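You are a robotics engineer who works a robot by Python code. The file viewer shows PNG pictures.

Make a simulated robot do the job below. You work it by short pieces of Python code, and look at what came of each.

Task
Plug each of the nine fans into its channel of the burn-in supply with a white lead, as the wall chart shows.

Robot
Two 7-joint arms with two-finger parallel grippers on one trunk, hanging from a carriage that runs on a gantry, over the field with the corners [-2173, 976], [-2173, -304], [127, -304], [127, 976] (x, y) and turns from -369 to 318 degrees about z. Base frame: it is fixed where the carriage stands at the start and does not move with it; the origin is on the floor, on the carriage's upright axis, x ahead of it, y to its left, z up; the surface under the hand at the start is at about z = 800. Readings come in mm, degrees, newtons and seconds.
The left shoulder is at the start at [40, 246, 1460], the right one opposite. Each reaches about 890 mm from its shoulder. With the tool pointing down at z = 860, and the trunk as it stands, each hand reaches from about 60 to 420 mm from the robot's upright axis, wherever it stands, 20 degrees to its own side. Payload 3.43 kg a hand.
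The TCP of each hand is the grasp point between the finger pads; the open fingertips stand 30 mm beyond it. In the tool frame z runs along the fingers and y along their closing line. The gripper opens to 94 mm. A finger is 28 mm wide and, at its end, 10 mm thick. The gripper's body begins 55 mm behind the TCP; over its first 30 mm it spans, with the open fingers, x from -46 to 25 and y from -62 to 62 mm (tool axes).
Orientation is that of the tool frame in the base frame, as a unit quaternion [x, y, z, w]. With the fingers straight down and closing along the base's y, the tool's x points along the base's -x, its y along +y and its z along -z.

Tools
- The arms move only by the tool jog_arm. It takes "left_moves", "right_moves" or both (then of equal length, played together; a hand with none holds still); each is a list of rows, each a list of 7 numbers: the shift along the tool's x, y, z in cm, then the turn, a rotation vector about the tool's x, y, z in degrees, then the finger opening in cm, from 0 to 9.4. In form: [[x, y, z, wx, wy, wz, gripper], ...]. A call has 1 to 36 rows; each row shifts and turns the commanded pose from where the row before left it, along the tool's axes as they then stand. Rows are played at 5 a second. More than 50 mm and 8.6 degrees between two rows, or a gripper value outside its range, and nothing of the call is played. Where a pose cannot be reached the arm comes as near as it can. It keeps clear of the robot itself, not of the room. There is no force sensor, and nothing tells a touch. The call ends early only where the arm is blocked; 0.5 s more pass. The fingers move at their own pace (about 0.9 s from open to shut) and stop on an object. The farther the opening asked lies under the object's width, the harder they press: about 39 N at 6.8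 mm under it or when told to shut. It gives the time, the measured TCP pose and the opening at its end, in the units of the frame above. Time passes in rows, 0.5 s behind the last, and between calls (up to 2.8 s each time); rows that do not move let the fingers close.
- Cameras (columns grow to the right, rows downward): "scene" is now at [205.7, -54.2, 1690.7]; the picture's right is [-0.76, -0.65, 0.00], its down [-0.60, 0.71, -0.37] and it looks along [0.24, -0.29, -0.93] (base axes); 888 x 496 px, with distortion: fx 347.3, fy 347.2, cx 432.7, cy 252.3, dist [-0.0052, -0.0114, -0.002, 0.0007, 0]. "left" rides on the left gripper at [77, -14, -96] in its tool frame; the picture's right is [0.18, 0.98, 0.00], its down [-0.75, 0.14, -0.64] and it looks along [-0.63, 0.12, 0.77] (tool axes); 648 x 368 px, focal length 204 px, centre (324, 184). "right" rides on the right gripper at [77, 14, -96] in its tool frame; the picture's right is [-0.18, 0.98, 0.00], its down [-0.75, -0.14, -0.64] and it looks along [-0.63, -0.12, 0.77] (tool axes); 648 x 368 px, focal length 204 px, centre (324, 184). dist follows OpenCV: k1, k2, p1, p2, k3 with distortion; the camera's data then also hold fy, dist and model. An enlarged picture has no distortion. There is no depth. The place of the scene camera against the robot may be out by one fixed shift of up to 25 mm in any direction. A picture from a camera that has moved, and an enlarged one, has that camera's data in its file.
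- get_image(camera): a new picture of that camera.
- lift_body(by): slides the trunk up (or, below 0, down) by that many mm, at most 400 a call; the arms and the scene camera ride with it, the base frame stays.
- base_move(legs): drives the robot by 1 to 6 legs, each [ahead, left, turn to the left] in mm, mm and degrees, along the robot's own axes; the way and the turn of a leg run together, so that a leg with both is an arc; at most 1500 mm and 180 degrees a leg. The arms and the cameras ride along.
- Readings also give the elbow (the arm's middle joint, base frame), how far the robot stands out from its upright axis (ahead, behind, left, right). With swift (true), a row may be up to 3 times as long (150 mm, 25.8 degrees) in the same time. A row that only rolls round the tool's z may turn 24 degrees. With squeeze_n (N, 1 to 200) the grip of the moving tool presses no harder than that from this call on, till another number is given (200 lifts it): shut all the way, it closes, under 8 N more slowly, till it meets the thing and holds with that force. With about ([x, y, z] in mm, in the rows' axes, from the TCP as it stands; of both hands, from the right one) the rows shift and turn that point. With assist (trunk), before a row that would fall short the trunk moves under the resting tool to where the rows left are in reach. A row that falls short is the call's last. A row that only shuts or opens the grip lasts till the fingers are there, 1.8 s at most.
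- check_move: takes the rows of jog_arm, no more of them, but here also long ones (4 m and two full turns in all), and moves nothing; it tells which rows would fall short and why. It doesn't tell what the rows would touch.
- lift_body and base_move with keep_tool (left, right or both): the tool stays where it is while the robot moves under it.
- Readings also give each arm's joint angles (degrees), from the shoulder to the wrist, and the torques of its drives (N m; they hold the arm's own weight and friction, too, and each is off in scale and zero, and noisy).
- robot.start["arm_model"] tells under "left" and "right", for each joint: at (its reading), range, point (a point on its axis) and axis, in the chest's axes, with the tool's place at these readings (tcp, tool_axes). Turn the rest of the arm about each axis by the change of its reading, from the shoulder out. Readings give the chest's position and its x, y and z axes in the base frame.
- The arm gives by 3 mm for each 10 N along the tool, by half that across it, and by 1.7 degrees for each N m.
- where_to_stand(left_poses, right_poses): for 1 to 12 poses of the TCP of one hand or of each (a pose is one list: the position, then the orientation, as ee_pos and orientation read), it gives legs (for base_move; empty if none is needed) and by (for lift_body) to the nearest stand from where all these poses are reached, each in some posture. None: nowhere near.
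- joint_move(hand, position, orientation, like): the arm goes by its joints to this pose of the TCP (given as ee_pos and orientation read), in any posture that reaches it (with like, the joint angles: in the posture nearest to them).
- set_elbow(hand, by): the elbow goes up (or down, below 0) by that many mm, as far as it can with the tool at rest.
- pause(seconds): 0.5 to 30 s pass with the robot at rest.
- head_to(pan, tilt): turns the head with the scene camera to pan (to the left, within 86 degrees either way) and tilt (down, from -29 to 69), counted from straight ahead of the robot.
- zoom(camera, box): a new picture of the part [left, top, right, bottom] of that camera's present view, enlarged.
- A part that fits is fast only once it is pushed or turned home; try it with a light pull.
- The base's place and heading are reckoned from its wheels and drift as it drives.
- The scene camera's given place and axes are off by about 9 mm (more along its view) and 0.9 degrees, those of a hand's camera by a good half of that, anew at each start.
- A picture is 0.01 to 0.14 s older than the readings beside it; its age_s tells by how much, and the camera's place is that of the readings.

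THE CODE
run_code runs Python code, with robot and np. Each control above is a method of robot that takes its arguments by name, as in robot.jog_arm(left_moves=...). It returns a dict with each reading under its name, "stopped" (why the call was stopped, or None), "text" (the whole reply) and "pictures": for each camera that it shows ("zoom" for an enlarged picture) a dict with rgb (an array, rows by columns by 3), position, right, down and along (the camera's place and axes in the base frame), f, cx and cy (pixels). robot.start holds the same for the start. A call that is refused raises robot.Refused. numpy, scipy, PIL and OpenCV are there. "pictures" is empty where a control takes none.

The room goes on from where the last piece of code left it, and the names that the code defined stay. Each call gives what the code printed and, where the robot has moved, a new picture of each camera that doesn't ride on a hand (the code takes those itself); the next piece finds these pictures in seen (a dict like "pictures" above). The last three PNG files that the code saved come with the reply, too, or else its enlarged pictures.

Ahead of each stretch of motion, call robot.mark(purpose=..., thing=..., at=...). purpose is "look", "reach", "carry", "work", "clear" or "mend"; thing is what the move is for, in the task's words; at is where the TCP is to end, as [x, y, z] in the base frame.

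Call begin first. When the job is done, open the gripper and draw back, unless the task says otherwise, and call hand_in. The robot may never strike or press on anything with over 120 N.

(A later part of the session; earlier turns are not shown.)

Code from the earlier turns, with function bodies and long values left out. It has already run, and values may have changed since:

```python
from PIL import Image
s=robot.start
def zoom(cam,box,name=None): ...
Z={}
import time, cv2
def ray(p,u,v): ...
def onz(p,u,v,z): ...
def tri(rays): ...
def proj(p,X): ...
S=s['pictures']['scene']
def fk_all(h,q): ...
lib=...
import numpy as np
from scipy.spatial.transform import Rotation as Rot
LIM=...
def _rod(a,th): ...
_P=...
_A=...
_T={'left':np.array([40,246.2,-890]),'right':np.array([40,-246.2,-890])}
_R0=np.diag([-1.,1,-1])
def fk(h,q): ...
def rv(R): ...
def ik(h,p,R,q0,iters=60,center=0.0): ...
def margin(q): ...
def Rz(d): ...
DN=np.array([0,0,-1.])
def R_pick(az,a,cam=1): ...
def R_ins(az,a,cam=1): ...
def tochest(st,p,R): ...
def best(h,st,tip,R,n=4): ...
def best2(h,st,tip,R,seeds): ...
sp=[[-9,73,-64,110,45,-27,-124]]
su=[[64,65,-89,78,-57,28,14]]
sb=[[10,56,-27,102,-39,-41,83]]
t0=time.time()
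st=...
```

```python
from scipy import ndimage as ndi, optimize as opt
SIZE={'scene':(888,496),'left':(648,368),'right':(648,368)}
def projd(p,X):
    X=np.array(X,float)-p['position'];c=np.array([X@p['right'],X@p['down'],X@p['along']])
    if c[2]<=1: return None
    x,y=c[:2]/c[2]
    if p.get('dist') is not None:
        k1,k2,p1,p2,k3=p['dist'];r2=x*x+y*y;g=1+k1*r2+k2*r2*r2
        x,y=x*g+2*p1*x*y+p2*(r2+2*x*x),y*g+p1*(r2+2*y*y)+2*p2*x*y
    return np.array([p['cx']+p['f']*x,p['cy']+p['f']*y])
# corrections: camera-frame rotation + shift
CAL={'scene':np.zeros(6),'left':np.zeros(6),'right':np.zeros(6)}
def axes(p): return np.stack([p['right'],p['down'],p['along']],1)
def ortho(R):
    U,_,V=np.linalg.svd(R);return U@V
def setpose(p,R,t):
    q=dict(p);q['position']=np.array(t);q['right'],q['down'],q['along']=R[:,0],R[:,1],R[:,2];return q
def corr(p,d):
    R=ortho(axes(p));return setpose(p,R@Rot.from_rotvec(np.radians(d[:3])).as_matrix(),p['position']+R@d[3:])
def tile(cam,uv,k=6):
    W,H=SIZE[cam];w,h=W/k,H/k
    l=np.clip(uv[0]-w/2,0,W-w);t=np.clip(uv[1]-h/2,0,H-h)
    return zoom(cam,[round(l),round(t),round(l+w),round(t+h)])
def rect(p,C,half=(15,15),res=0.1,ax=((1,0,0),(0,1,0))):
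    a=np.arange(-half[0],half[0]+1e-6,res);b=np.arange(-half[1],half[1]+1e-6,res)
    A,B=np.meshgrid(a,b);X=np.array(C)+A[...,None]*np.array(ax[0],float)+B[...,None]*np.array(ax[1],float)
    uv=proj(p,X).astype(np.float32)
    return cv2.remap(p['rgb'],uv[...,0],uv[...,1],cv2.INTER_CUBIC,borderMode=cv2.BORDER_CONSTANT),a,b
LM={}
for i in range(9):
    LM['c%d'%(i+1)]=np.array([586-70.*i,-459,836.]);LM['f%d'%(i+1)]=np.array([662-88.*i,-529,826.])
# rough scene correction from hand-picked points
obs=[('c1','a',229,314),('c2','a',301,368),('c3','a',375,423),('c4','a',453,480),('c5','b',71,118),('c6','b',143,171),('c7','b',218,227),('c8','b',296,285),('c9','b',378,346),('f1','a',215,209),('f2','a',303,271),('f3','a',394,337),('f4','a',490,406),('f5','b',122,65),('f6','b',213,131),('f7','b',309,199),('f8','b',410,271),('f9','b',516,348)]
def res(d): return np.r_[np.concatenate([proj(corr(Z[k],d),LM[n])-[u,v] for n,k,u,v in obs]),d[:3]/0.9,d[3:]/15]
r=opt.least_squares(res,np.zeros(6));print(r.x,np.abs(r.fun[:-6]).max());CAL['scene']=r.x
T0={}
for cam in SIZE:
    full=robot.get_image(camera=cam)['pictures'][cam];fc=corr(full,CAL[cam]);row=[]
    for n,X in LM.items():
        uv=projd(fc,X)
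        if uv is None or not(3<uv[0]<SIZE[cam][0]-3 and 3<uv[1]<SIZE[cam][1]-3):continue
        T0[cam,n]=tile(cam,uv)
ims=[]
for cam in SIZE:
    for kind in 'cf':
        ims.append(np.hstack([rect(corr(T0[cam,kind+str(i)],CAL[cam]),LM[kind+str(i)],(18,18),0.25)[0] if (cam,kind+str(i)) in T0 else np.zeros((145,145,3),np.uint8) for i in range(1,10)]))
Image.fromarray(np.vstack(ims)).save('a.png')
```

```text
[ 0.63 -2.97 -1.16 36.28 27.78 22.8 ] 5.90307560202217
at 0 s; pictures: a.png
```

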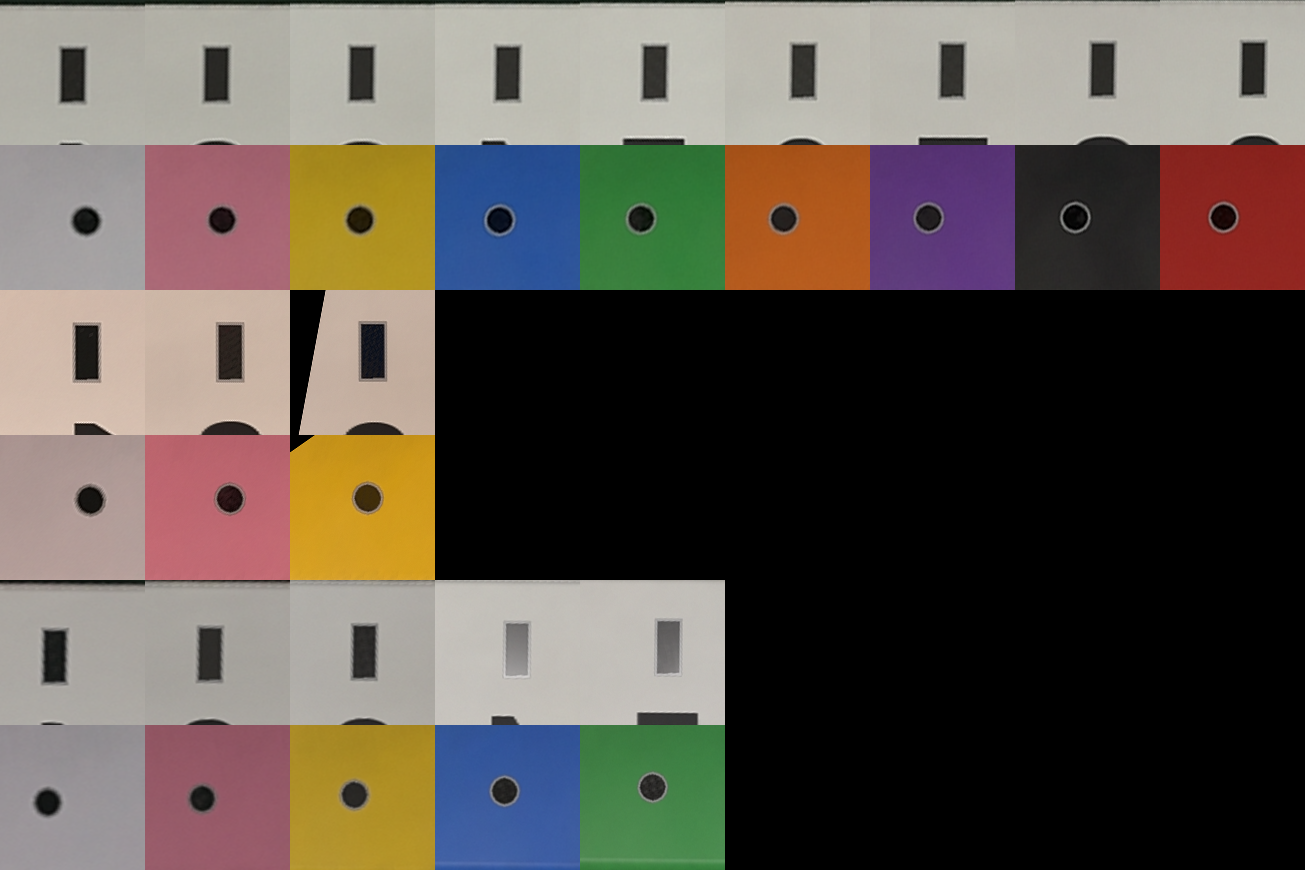

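```python
def detect(p,n,C=None,half=14):
    """p corrected picture. returns pixel of the socket centre, score, size"""
    C=LM[n] if C is None else C;res_=0.1
    im,a,b=rect(p,C,(half,half+4),res_);g=im.astype(np.float32).mean(2)
    if n[0]=='c':
        yy,xx=np.mgrid[-90:91,-55:56]*res_;t=np.where((abs(xx)<2.8)&(abs(yy)<6.6),0,np.where((abs(xx)<3.4)&(abs(yy)<7.2),0.7,1)).astype(np.float32)
    else:
        yy,xx=np.mgrid[-36:37,-36:37]*res_;rr=np.hypot(xx,yy);t=np.where(rr<3.1,0,np.where(rr<3.7,1,0.6)).astype(np.float32)
    m=cv2.matchTemplate(cv2.GaussianBlur(g,(0,0),1.5),cv2.GaussianBlur(t,(0,0),2),cv2.TM_CCOEFF_NORMED)
    j,i=np.unravel_index(m.argmax(),m.shape);sc=m.max();cx,cy=i+t.shape[1]//2,j+t.shape[0]//2
    gs=cv2.GaussianBlur(g,(0,0),1.0)
    def edge(x0,y0,dx,dy,r0,w=9):
        r_=np.arange(r0-w,r0+w+.1,0.5);v=ndi.map_coordinates(gs,[y0+dy*r_,x0+dx*r_],order=1,mode='nearest')
        d=np.diff(v);rm=(r_[1:]+r_[:-1])/2;k=d.argmax();lo,hi=max(k-5,0),min(k+6,len(d));w_=np.clip(d[lo:hi],0,None)**2
        return (rm[lo:hi]*w_).sum()/max(w_.sum(),1e-9)
    if n[0]=='c':
        e=[np.median([edge(cx+o*abs(dy),cy+o*abs(dx),dx,dy,r0) for o in np.linspace(-L,L,15)]) for dx,dy,r0,L in((1,0,28,50),(-1,0,28,50),(0,1,66,18),(0,-1,66,18))]
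        x,y=cx+(e[0]-e[1])/2,cy+(e[2]-e[3])/2;size=((e[0]+e[1])*res_,(e[2]+e[3])*res_)
    else:
        th=np.linspace(0,2*np.pi,48,endpoint=False);r_=np.array([edge(cx,cy,np.cos(t_),np.sin(t_),31,7) for t_ in th])
        A=np.c_[np.ones(48),np.cos(th),np.sin(th)];c=opt.least_squares(lambda c:A@c-r_,[31,0,0],loss='soft_l1',f_scale=0.7).x
        x,y=cx+c[1],cy+c[2];size=(2*c[0]*res_,np.std(A@c-r_)*res_)
    X=np.array(C)+[a[0]+x*res_,b[0]+y*res_,0]
    return proj(p,X),float(sc),np.array(size),X
OBS=[]  # (stand, view id, cam, name, raw pic meta, uv)
def meta(p): return {k:v for k,v in p.items() if k!='rgb'}
for (cam,n),p in T0.items():
    uv,sc,size,X=detect(corr(p,CAL[cam]),n)
    print(cam,n,round(sc,2),size,X)
    if sc>0.7: OBS.append((0,0,cam,n,meta(p),uv))
```

```text
scene c1 0.99 [ 5.97 13.21] [ 586.14 -458.37  836.  ]
scene f1 0.79 [6.62 0.09] [ 665.43 -528.04  826.  ]
scene c2 0.99 [ 5.95 13.17] [ 515.75 -458.55  836.  ]
scene f2 0.87 [6.44 0.05] [ 575.13 -528.33  826.  ]
scene c3 0.99 [ 5.72 13.17] [ 445.8  -458.76  836.  ]
scene f3 0.86 [6.49 0.05] [ 485.38 -528.33  826.  ]
scene c4 0.99 [ 5.74 13.1 ] [ 376.07 -458.8   836.  ]
scene f4 0.97 [6.33 0.03] [ 396.08 -528.31  826.  ]
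scene c5 0.99 [ 5.72 13.03] [ 306.58 -459.05  836.  ]
scene f5 0.97 [6.29 0.04] [ 307.16 -528.64  826.  ]
scene c6 0.99 [ 5.7  13.02] [ 237.42 -459.38  836.  ]
scene f6 0.96 [6.29 0.03] [ 218.56 -528.64  826.  ]
scene c7 0.99 [ 5.63 12.99] [ 168.45 -459.54  836.  ]
scene f7 0.97 [6.28 0.03] [ 130.55 -528.88  826.  ]
scene c8 1.0 [ 5.66 12.98] [  99.79 -459.75  836.  ]
scene f8 0.94 [6.23 0.04] [  42.97 -528.98  826.  ]
scene c9 1.0 [ 5.59 12.97] [  31.17 -459.96  836.  ]
scene f9 0.98 [6.24 0.04] [ -44.22 -529.04  826.  ]
left c1 0.99 [ 5.72 13.47] [ 589.59 -461.49  836.  ]
left f1 0.8 [6.46 0.06] [ 666.45 -530.81  826.  ]
left c2 0.99 [ 5.79 13.52] [ 519.17 -461.58  836.  ]
left f2 0.87 [6.5  0.05] [ 577.1  -531.13  826.  ]
left c3 0.99 [ 5.82 13.54] [ 448.58 -461.8   836.  ]
left f3 0.87 [6.56 0.05] [ 487.31 -531.34  826.  ]
right c1 0.99 [ 5.47 12.84] [ 581.59 -458.    836.  ]
right f1 0.87 [6.27 0.1 ] [ 655.85 -527.72  826.  ]
right c2 1.0 [ 5.58 12.83] [ 514.14 -458.55  836.  ]
right f2 0.93 [6.07 0.05] [ 570.21 -528.69  826.  ]
right c3 1.0 [ 5.57 12.84] [ 446.46 -459.15  836.  ]
right f3 0.93 [6.2  0.05] [ 483.98 -529.63  826.  ]
right c4 0.95 [ 5.55 13.01] [ 378.36 -459.73  836.  ]
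right f4 0.99 [6.25 0.05] [ 397.3  -530.61  826.  ]
right c5 0.98 [ 5.57 13.02] [ 309.96 -460.33  836.  ]
right f5 0.98 [6.3  0.04] [ 310.05 -531.55  826.  ]
at 0 s; pictures: none, as the robot has not moved
```

```python
def structure(g):
    o=g[:3];R=Rz(g[3]);L={}
    for i in range(9):
        L['c%d'%(i+1)]=o+R@[(4-i)*g[4],0,0];L['f%d'%(i+1)]=o+R@[(4-i)*g[5]+g[6],g[7],g[8]]
    return L
def res(x):
    L=structure(x[:9]);c={'scene':x[9:15],'left':x[15:21],'right':x[21:27]}
    r=[(proj(corr(p,c[cam]),L[n])-uv)/0.4 for st_,v,cam,n,p,uv in OBS]
    return np.r_[np.concatenate(r),x[9:12]/0.6,x[12:15]/13,x[15:18]/0.35,x[18:21]/3,x[21:24]/0.35,x[24:27]/3]
x0=np.r_[306,-459,836,0,70,88,0,-70,-10,np.zeros(18)]
r=opt.least_squares(res,x0);print(r.x[:9],r.x[9:].reshape(3,6),np.abs(r.fun[:-18]).max(),r.fun[:-18].std())
print(np.sqrt(np.diag(np.linalg.inv(r.jac.T@r.jac))))
G=r.x[:9].copy();LM=structure(G);CAL={'scene':r.x[9:15],'left':r.x[15:21],'right':r.x[21:27]}
Sc=corr(S,CAL['scene'])
for n,(u,v) in dict(edgeA=(365,295),edgeB=(550,455),backR=(705,310),backL=(420,115)).items(): print(n,onz(Sc,u,v,800))
print('corner',onz(corr(Z['a'],CAL['scene']),191,62,800),onz(corr(Z['b'],CAL['scene']),728,350,800))
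Z['p']=zoom('scene',[440,0,800,240],'a.png')
Z['q']=zoom('right',[0,60,300,300],'b.png')
```

```text
[ 314.67 -458.53  832.32   -0.03   70.39   90.51   -0.03  -73.5   -13.86] [[ 0.33 -1.3  -0.93 -0.19 20.34 15.67]
 [-0.48  0.33 -0.12 -1.5  -1.18  5.22]
 [-0.72 -0.05  0.65  0.06  2.05 -6.02]] 0.7577036012129668 0.2865528058455565
[2.26 3.27 5.01 0.22 0.77 1.01 0.09 0.86 0.46 0.18 0.17 0.21 2.92 3.11 5.88 0.1  0.23 0.22 2.68 2.29 2.38 0.1  0.24 0.23 2.87 2.26 2.24]
edgeA [495.74 -97.51 800.  ]
edgeB [ -66.98 -111.82  800.  ]
backR [-177.65 -634.74  800.  ]
backL [ 791.28 -633.2   800.  ]
corner [ 804.7  -643.24  800.  ] [-173.91 -646.48  800.  ]
at 0 s; pictures: a.png, b.png
```

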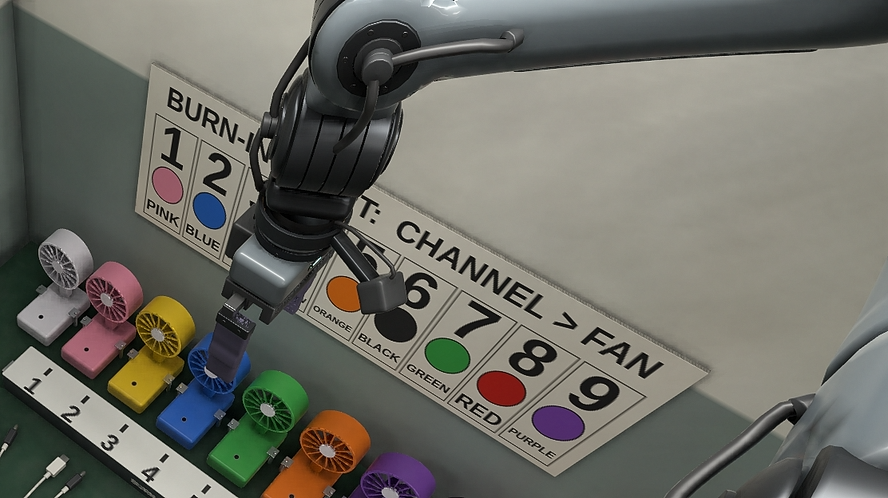

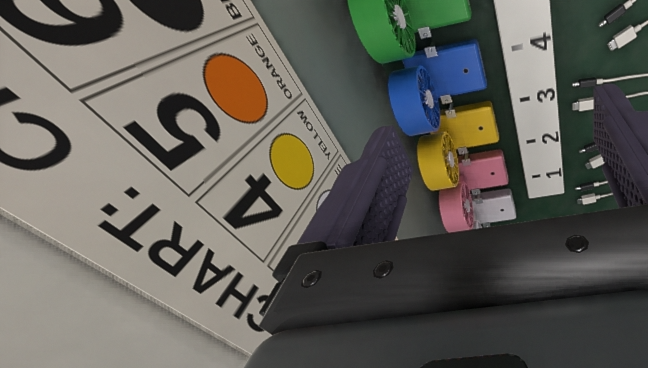

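```python
def leg(disp,h0,turn):
    a=np.radians(turn);k=np.sinc(a/2/np.pi)
    v=Rz(-(h0+turn/2))[:2,:2]@np.array(disp,float)/k
    return [float(v[0]),float(v[1]),float(turn)]
def show(r,keys=('time','stopped','left_ee_pos','left_orientation','left_grip_width','left_joint angles','left_elbow')):
    print({k:r.get(k) for k in keys})
legs=[leg((-95,90),0,-40),leg((-155,-80),-40,-50)];print(legs)
robot.mark(purpose='reach',thing='the white lead for channel 9',at=[-331,-446,1096])
r=robot.base_move(legs=legs);print(r['text'])
r=robot.head_to(pan=30,tilt=62);print(r['text'])
```

```text
[[-122.52572801389083, 53.153292980732594, -40.0], [7.225904674611943, -179.94282309433402, -50.0]]
time: 4.6
left_ee_pos: [-335.8, -445.3, 1097.4]
left_orientation: [0.71, 0.704, 0.001, 0.0]
left_grip_width: 93.7
left_joint angles: [28.5, -12.1, -47.6, 83.2, 32.8, -114.8, 17.0]
left_joint torques: [17.91, -9.74, 2.85, 12.4, 0.4, 0.17, 0.13]
left_elbow: [-101.3, -205.8, 1185.4]
right_ee_pos: [-730.3, -325.6, 1149.0]
right_orientation: [0.71, 0.704, 0.001, -0.001]
right_grip_width: 94.2
right_joint angles: [-21.1, 98.0, 6.8, 117.0, -73.7, 0.2, 119.0]
right_joint torques: [10.29, 13.64, 8.6, -1.1, -0.29, -0.04, 0.07]
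right_elbow: [-830.7, -71.7, 1498.3]
trunk travel left (down, up): [-613.0, 168.0]
robot x, y, heading: [-252.9, 11.6, -90.6]
stands out: [505.0, 94.0, 315.0, 654.0]
chest position: [-250.9, 10.1, 1459.9]
chest axes: [[-0.0086, -1.0, 0.0001], [1.0, -0.0086, 0.0005], [-0.0005, 0.0001, 1.0]]
head pan, tilt: [-49.8, 68.1]
time: 6.5
left_ee_pos: [-337.2, -445.3, 1096.8]
left_orientation: [0.71, 0.704, 0.0, 0.0]
left_grip_width: 93.7
left_joint angles: [28.5, -12.1, -47.6, 83.2, 32.9, -114.8, 17.0]
left_joint torques: [18.41, -9.6, 2.86, 11.68, 0.28, 0.06, 0.19]
left_elbow: [-100.7, -205.5, 1181.2]
right_ee_pos: [-732.2, -325.3, 1149.5]
right_orientation: [0.71, 0.704, 0.001, -0.001]
right_grip_width: 94.2
right_joint angles: [-21.1, 98.1, 6.8, 117.0, -73.7, 0.2, 119.0]
right_joint torques: [10.72, 13.52, 8.12, -1.03, -0.37, -0.1, 0.05]
right_elbow: [-831.2, -73.2, 1498.6]
trunk travel left (down, up): [-613.0, 168.0]
robot x, y, heading: [-253.2, 11.5, -90.6]
stands out: [505.0, 94.0, 314.0, 655.0]
chest position: [-251.9, 9.4, 1460.6]
chest axes: [[-0.009, -1.0, 0.0], [1.0, -0.009, 0.0], [0.0, 0.0, 1.0]]
head pan, tilt: [29.9, 62.0]
at 7 s; pictures: scene
```

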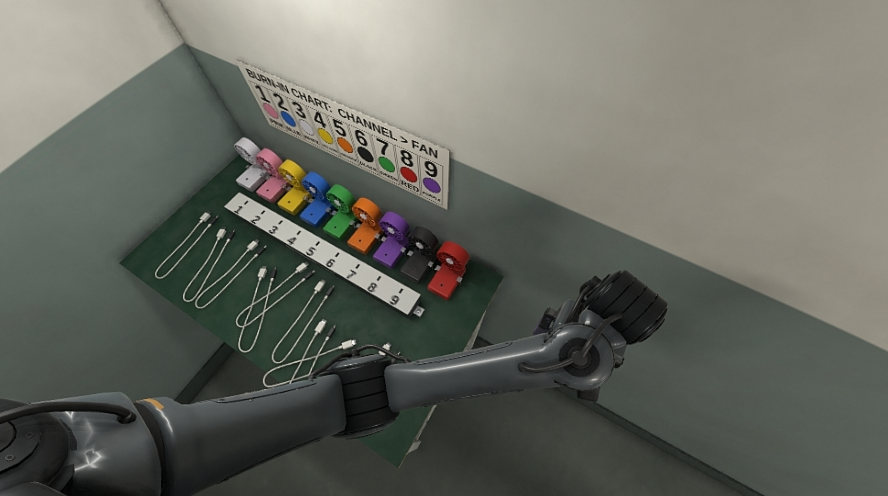

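```python
STATE=r
Z['r']=zoom('scene',[230,55,470,215],'a.png')
VIEW=[0]
def collect(cam,names=None,minsc=0.75,pose=None,half=14,verbose=False,LMs=None):
    LMs=LMs or LM
    full=robot.get_image(camera=cam)['pictures'][cam];cf=(lambda p:corr(p,CAL[cam])) if pose is None else (lambda p:setpose(p,*pose))
    fc=cf(full);out=[]
    for n in names or LMs:
        uv=projd(fc,LMs[n])
        if uv is None or not(4<uv[0]<SIZE[cam][0]-4 and 4<uv[1]<SIZE[cam][1]-4):continue
        p=tile(cam,uv);uv,sc,size,X=detect(cf(p),n,LMs[n],half)
        ok=sc>minsc and (abs(size[0]-5.7)<.6 and abs(size[1]-13.2)<.9 if n[0]=='c' else abs(size[0]-6.35)<.5 and size[1]<.16)
        if verbose: print(cam,n,round(sc,2),size,X-LMs[n],ok)
        if ok: out.append((n,meta(p),uv))
    return out
o1=collect('scene',half=22,verbose=True)
print(meta(seen['scene']))
Z['s']=zoom('scene',[140,190,440,400],'b.png')
```

```text
scene c1 0.99 [ 5.82 13.37] [2.43 0.64 0.  ] True
scene f1 0.78 [6.74 0.08] [1.99 1.02 0.  ] True
scene c2 0.99 [ 5.96 13.41] [2.55 0.62 0.  ] True
scene f2 0.85 [6.49 0.06] [2.49 1.03 0.  ] True
scene c3 0.99 [ 5.92 13.34] [2.83 0.59 0.  ] True
scene f3 0.85 [6.49 0.05] [2.69 1.04 0.  ] True
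scene c4 0.99 [ 5.99 13.39] [3.23 0.76 0.  ] True
scene f4 0.95 [6.35 0.06] [2.98 1.   0.  ] True
scene c5 0.99 [ 5.88 13.39] [3.41 0.75 0.  ] True
scene f5 0.93 [6.45 0.05] [3.58 1.1  0.  ] True
scene c6 0.99 [ 5.87 13.43] [3.5  0.84 0.  ] True
scene f6 0.91 [6.46 0.05] [3.72 1.06 0.  ] True
scene c7 0.99 [ 5.87 13.31] [3.9 0.7 0. ] True
scene f7 0.93 [6.46 0.06] [4.15 1.07 0.  ] True
scene c8 0.99 [ 5.83 13.37] [4.23 0.73 0.  ] True
scene f8 0.89 [6.39 0.05] [4.38 0.95 0.  ] True
scene c9 0.99 [ 5.77 13.36] [4.44 0.79 0.  ] True
scene f9 0.93 [6.48 0.04] [4.77 1.11 0.  ] True
{'position': array([-212.6, -221.6, 1698.8]), 'right': array([-0.87, -0.49,  0.  ]), 'down': array([-0.43,  0.77, -0.47]), 'along': array([ 0.23, -0.41, -0.88]), 'f': 347.3, 'cx': 432.7, 'cy': 252.3, 'fy': 347.2, 'dist': array([-0.01, -0.01, -0.  ,  0.  ,  0.  ]), 'model': 'radial', 'age_s': 0.049}
at 7 s; pictures: a.png, b.png
```

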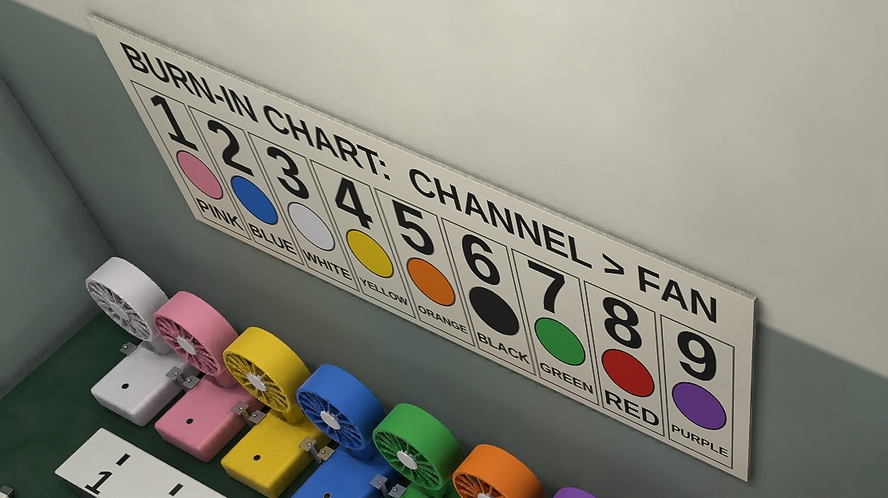

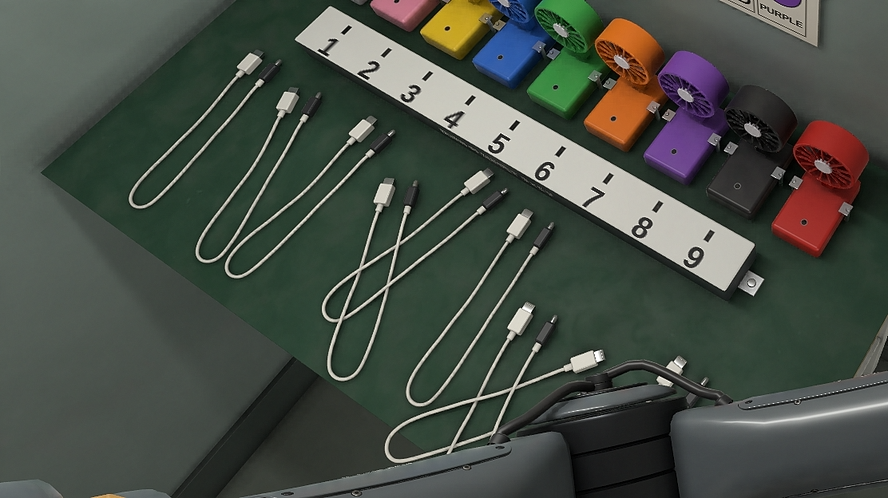

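```python
G=np.array([315,-459,835,0,70,90,0,-73,-14.]);LM=structure(G)
def pose_of(r,h='left'):
    return np.array(r[h+'_ee_pos'],float),Rot.from_quat(r[h+'_orientation']).as_matrix()
def draw(p,segs,col=(255,0,0),img=None,sc=2):
    im=cv2.resize(p['rgb'],None,fx=sc,fy=sc,interpolation=cv2.INTER_CUBIC) if img is None else img
    for sg in segs:
        uv=(proj(p,np.array(sg))+0.5)*sc-0.5
        cv2.polylines(im,[np.round(uv*16).astype(np.int32)],False,col,1,cv2.LINE_AA,4)
    return im
P,R=pose_of(STATE)
F1=zoom('left',[205,105,313,166]);F2=zoom('left',[350,130,458,191]);F3=zoom('left',[180,100,500,280])
print(R.T@(F1['position']-P),R.T@ortho(axes(F1)))
def finger(w,sg): 
    y=sg*w/2;y2=sg*(w/2+10)
    return [[[-14,y,-10],[-14,y,30],[14,y,30],[14,y,-10]],[[14,y,30],[14,y2,30],[14,y2,10]]]
for F,nm in((F1,'a.png'),(F2,'b.png'),(F3,'c.png')):
    segs=[np.array(sg)@R.T+P for k in(1,-1) for sg in finger(94,k)]
    Image.fromarray(draw(corr(F,CAL['left']),segs)).save(nm)
```

```text
[ 76.88 -14.15 -96.5 ] [[ 0.18 -0.75 -0.63]
 [ 0.98  0.14  0.12]
 [-0.   -0.64  0.77]]
at 7 s; pictures: a.png, b.png, c.png
```

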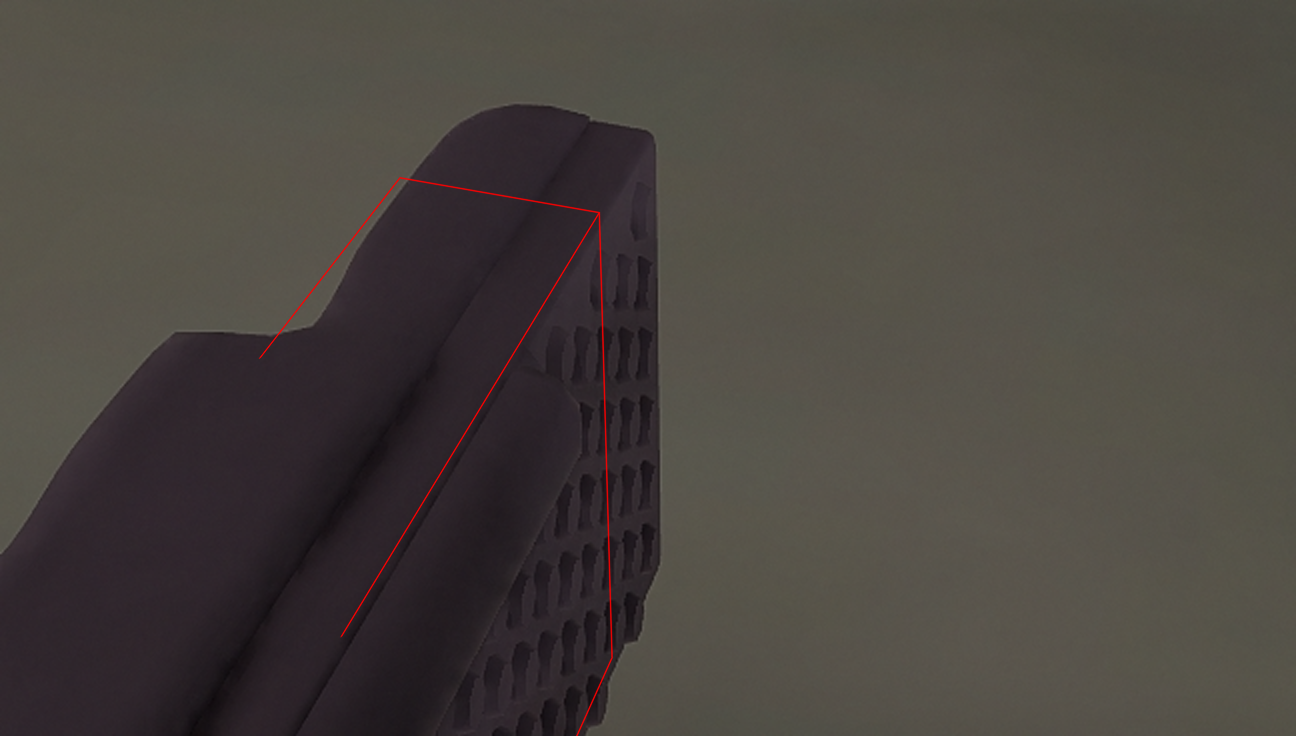

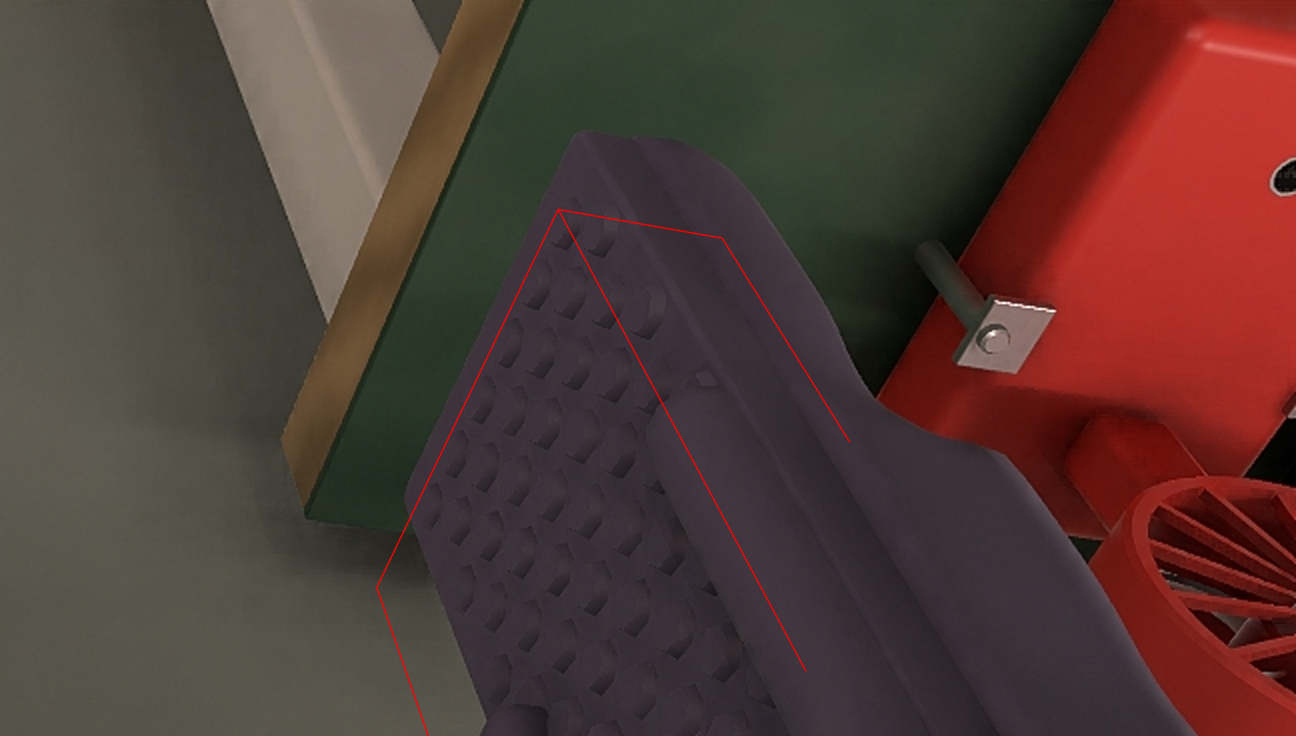

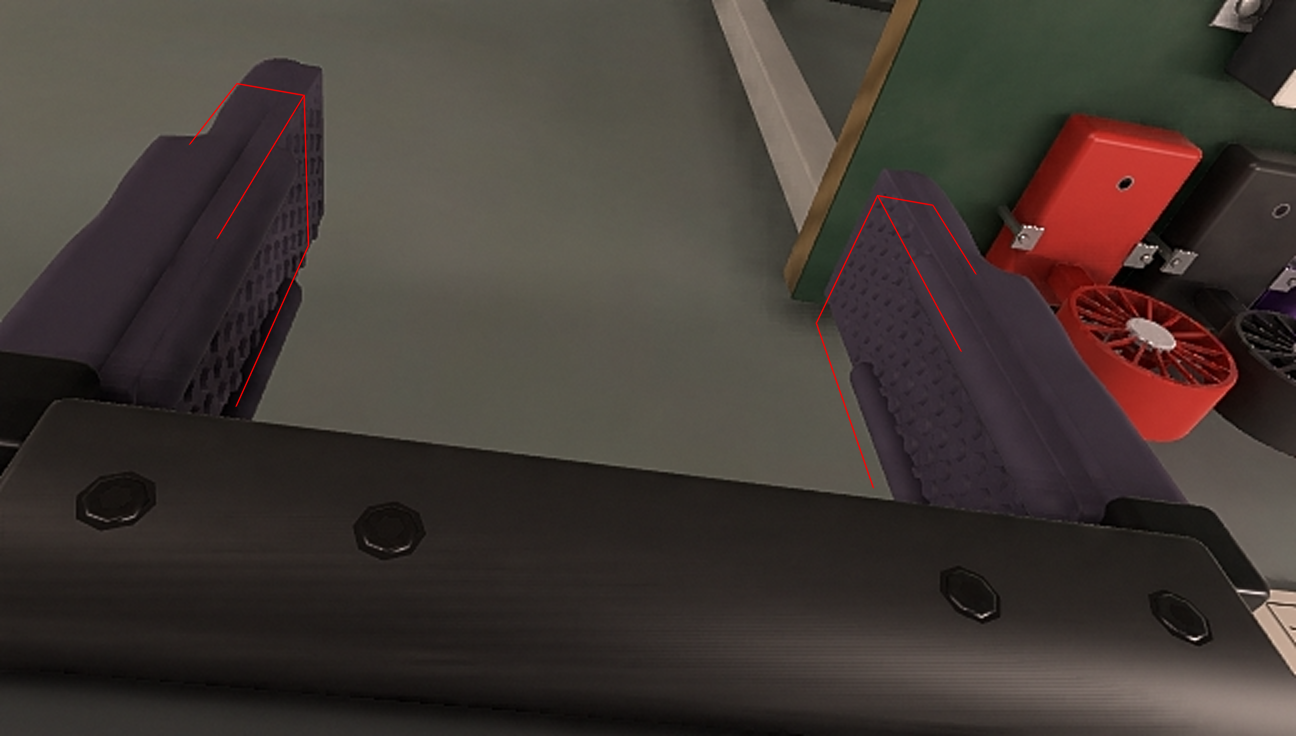

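```python
NOM={'left':(ortho(np.array([[0.1845,0.9828,0],[-0.7544,0.1414,-0.641],[-0.63,0.1186,0.7675]]).T),np.array([76.7,-14.4,-96.4]))}
NOM['right']=(ortho(np.array([[-0.1845,0.9828,0],[-0.7544,-0.1414,-0.641],[-0.63,-0.1186,0.7675]]).T),np.array([76.7,14.4,-96.4]))
def rvm(v): return Rot.from_rotvec(np.radians(v)).as_matrix()
def given(cam,p,r):
    """best guess of nominal camera pose in base frame"""
    R=ortho(axes(p));t=np.array(p['position'],float)
    if cam!='scene':
        P,Rt=pose_of(r,cam);R2=Rt@NOM[cam][0];t2=P+Rt@NOM[cam][1]
        R=ortho(R+R2);t=(t+t2)/2
    return R,t
VIEWS=[]
def addview(stand,cam,obs,r):
    if not obs: return None
    R,t=given(cam,obs[0][1],r)
    v=dict(stand=stand,cam=cam,R=R,t=t,head=r['robot x, y, heading'][2],names=[o[0] for o in obs],uv=np.array([o[2] for o in obs]),K=np.array([[o[1]['f'],o[1]['cx'],o[1]['cy']] for o in obs]))
    VIEWS.append(v);return v
for cam in SIZE: addview(0,cam,[(n,p,uv) for st_,v,c,n,p,uv in OBS if c==cam],s)
addview(1,'scene',o1,STATE)
o2=collect('left',half=22,verbose=True);addview(1,'left',o2,STATE)
FING=[(F1,(1,-1),(655,132)),(F1,(-1,-1),(660,562)),(F2,(1,1),(580,131)),(F2,(-1,1),(405,497))]
CAL['shift']=np.zeros(3);STANDS={0:np.zeros(3),1:np.zeros(3)};ZOFF=0.;FW=14.
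def toW(stand,R,t,ST=None,zoff=None):
    a=(ST or STANDS)[stand];Q=Rz(a[2]);c=np.array([200,-400,0.])
    return Q@R,Q@(t-c)+c+[a[0],a[1],ZOFF if zoff is None else zoff]
def campose(v,C=None,ST=None,zoff=None):
    C=C or CAL;d=C[v['cam']];R=v['R']@rvm(d[:3]);t=v['t']+v['R']@d[3:]
    if v['cam']=='scene': t=t+Rz(v['head'])@C['shift']
    return toW(v['stand'],R,t,ST,zoff)
def pix(R,t,K,X):
    c=(X-t)@R;return K[...,1:]+K[...,:1]*c[...,:2]/c[...,2:]
from scipy.sparse import lil_matrix
def BA(views=None,verbose=True):
    global ZOFF,FW,G,LM
    views=views or VIEWS;ks=sorted(STANDS);ns=len(ks);ng=25+3*ns
    def unpack(x):
        C={'scene':x[0:6],'left':x[6:12],'right':x[12:18],'shift':x[18:21]};g=G.copy();g[7:9]=x[21:23]
        return C,g,x[23],x[24],{k:x[25+3*i:28+3*i] for i,k in enumerate(ks)}
    def res(x):
        C,g,zo,fw,ST=unpack(x);L=structure(g);r=[]
        r+=[C['scene'][:3]/0.6,C['scene'][3:]/6,C['left'][:3]/0.35,C['left'][3:]/3,C['right'][:3]/0.35,C['right'][3:]/3,C['shift']/12,[(fw-14)/0.7,zo/10]]
        r+=[ST[k]/[10,10,1] for k in ks]
        Rc=NOM['left'][0]@rvm(C['left'][:3]);tc=NOM['left'][1]+NOM['left'][0]@C['left'][3:]
        for F,(sx,sy),uv in FING: r.append((pix(Rc,tc,np.array([F['f'],F['cx'],F['cy']]),np.array([sx*fw,sy*47,30.]))-((np.array(uv)+.5)/2-.5))/3)
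        r=[np.concatenate(r)]
        for i,v in enumerate(views):
            R,t=campose(v,C,ST,zo);e=x[ng+6*i:ng+6*i+6];R=R@rvm(e[:3]);t=t+e[3:]
            r.append(np.r_[((pix(R,t,v['K'],np.array([L[n] for n in v['names']]))-v['uv'])/0.35).ravel(),e[:3]/0.07,e[3:]/0.6])
        return r
    x0=np.r_[CAL['scene'],CAL['left'],CAL['right'],CAL['shift'],G[7:9],ZOFF,FW,np.concatenate([STANDS[k] for k in ks]),np.zeros(6*len(views))]
    r0=res(x0);off=np.cumsum([0]+[len(a) for a in r0]);x=x0
    for it in range(5):
        f=np.concatenate(res(x));J=np.zeros((len(f),len(x)))
        for j in range(ng):
            y=x.copy();y[j]+=1e-4;J[:,j]=(np.concatenate(res(y))-f)/1e-4
        for j in range(6):
            y=x.copy();y[ng+j::6]+=1e-4;d=(np.concatenate(res(y))-f)/1e-4
            for i in range(len(views)): J[off[i+1]:off[i+2],ng+6*i+j]=d[off[i+1]:off[i+2]]
        w=1/np.sqrt(1+(f/3)**2);Jw=J*w[:,None];H=Jw.T@Jw;x=x-np.linalg.solve(H,Jw.T@(f*w))
    C,G,ZOFF,FW,ST=unpack(x);CAL.update(C);STANDS.update(ST);LM=structure(G);sd=np.sqrt(np.diag(np.linalg.inv(H)));rr=res(x)
    if verbose:
        print('CAL',CAL,'\nsd left',sd[6:12],'G',G[7:9],sd[21:23],'zoff',round(ZOFF,2),round(sd[23],2),'FW',round(FW,2),'stands',STANDS,sd[25:ng],'fing',rr[0][-8:]*3)
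        for i,v in enumerate(views): print(' ',v['stand'],v['cam'],len(v['names']),'rms px',round(float(rr[i+1][:-6].std()*0.35),2),x[ng+6*i:ng+6*i+6])
BA()
```

```text
left f4 0.97 [6.2 0.1] [-7.68  6.68  0.  ] True
left f5 0.96 [6.24 0.09] [-5.92  6.53  0.  ] True
left c6 0.99 [ 5.58 13.08] [-4.85  5.47  0.  ] True
left f6 0.95 [6.33 0.08] [-4.31  6.41  0.  ] True
left c7 0.99 [ 5.65 13.12] [-3.64  5.44  0.  ] True
left f7 0.97 [6.35 0.07] [-2.83  6.3   0.  ] True
left c8 1.0 [ 5.64 13.11] [-2.49  5.38  0.  ] True
left f8 0.91 [6.38 0.05] [-1.46  6.19  0.  ] True
left c9 1.0 [ 5.65 13.12] [-1.4   5.35  0.  ] True
left f9 0.97 [6.37 0.05] [-0.21  6.08  0.  ] True
CAL {'scene': array([ 0.13, -1.47, -0.85,  1.15,  9.33,  0.29]), 'left': array([-0.52,  0.43,  0.04, -3.87,  4.11,  3.03]), 'right': array([-0.72,  0.11,  0.84,  0.92,  5.24, -5.45]), 'shift': array([  1.66,  -0.38, -15.75])} 
sd left [0.07 0.11 0.12 0.32 0.26 0.53] G [-72.95 -14.04] [0.06 0.11] zoff -1.99 0.74 FW 13.43 stands {0: array([-2.8 , -2.72,  0.05]), 1: array([-2.24, -0.93,  0.03])} [1.1  1.03 0.16 0.69 1.71 0.16] fing [-0.33  0.36 -0.11  1.27  0.01 -0.67  0.22 -0.07]
  0 scene 18 rms px 0.14 [-0.02 -0.03  0.01  0.01  0.08 -0.38]
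  0 left 6 rms px 0.1 [-0.01  0.03  0.01 -0.04 -0.12 -0.22]
  0 right 10 rms px 0.05 [-0.02  0.    0.02  0.02  0.03  0.23]
  1 scene 18 rms px 0.14 [ 0.02  0.02 -0.02 -0.08  0.    0.34]
  1 left 10 rms px 0.04 [ 0.   -0.01  0.01  0.07 -0.01  0.02]
at 7 s; pictures: 094_zoom.png, 095_zoom.png, 096_zoom.png
```

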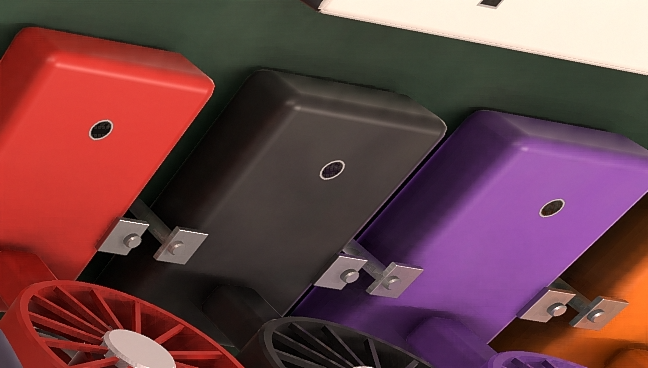

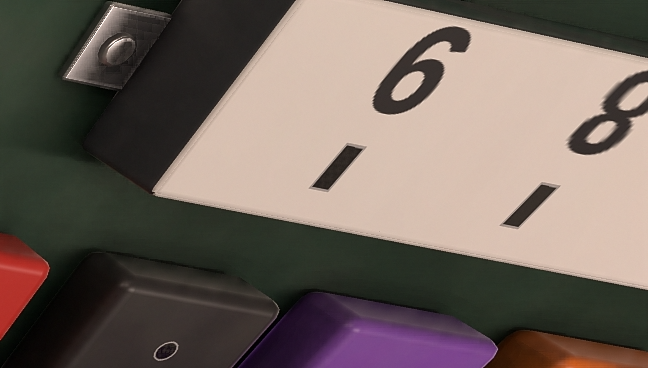

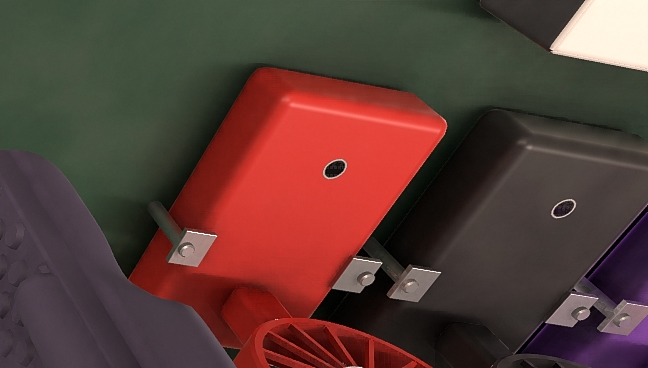

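```python
def refine(v,sr=0.1,st=0.8):
    R0,t0=campose(v)
    if not len(v['names']): return R0,t0
    X=np.array([LM[n] for n in v['names']])
    f=lambda e:np.r_[((pix(R0@rvm(e[:3]),t0+e[3:],v['K'],X)-v['uv'])/0.25).ravel(),e[:3]/sr,e[3:]/st]
    r=opt.least_squares(f,np.zeros(6),loss='soft_l1',f_scale=2);v['e']=r.x;v['rms']=float(r.fun[:-6].std()*.25)
    return R0@rvm(r.x[:3]),t0+r.x[3:]
PV=[refine(v) for v in VIEWS]
W=lambda k,i:setpose(Z[k],*PV[i])
for n,pr in {'u3 tip corner':(('f',1,121,207),('k',2,372,78)),'b3tip':(('f',1,76,70),('k',2,372,19)),'b3 relief end':(('f',1,271,128),('k',2,443,11))}.items():
    print(n,tri([ray(W(k,i),u,v) for k,i,u,v in pr]))
def look(cam,pose,X,k=6):
    full=setpose(robot.get_image(camera=cam)['pictures'][cam],*pose)
    return setpose(tile(cam,projd(full,X),k),*pose)
def gridimg(p,C,half,res=0.1,ax=((1,0,0),(0,1,0)),step=10):
    im,a,b=rect(p,C,half,res,ax);im=im.copy()
    for v in np.arange(-100,101,step):
        if abs(v)<=half[0]: cv2.line(im,(int((v+half[0])/res),0),(int((v+half[0])/res),8),(255,255,0),1)
        if abs(v)<=half[1]: cv2.line(im,(0,int((v+half[1])/res)),(8,int((v+half[1])/res)),(255,255,0),1)
    return im
ims=[]
for z in (806,812):
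    ims.append(np.hstack([gridimg(p,[470,-365,z],(36,36),0.15) for p in (W('f',1),W('k',2),look('scene',PV[3],[470,-365,806]))]))
Image.fromarray(np.vstack(ims)).save('a.png')
ims=[]
for z in (806,812):
    ims.append(np.hstack([gridimg(p,[300,-370,z],(36,36),0.15) for p in (W('d',2),W('m',0),look('scene',PV[3],[300,-370,806]))]))
Image.fromarray(np.vstack(ims)).save('b.png')
p=look('left',PV[4],[-35,-300,806]);Image.fromarray(p['rgb']).resize((1296,736)).save('c.png')
```

```text
u3 tip corner (array([ 495.73, -387.6 ,  804.06]), [4.986246057739238, 4.986246057739268])
b3tip (array([ 462.05, -386.4 ,  801.42]), [0.15692768801744078, 0.15692768801727755])
b3 relief end (array([ 465.76, -342.71,  801.33]), [0.15219133064015444, 0.1521913306401927])
at 7 s; pictures: a.png, b.png, c.png
```

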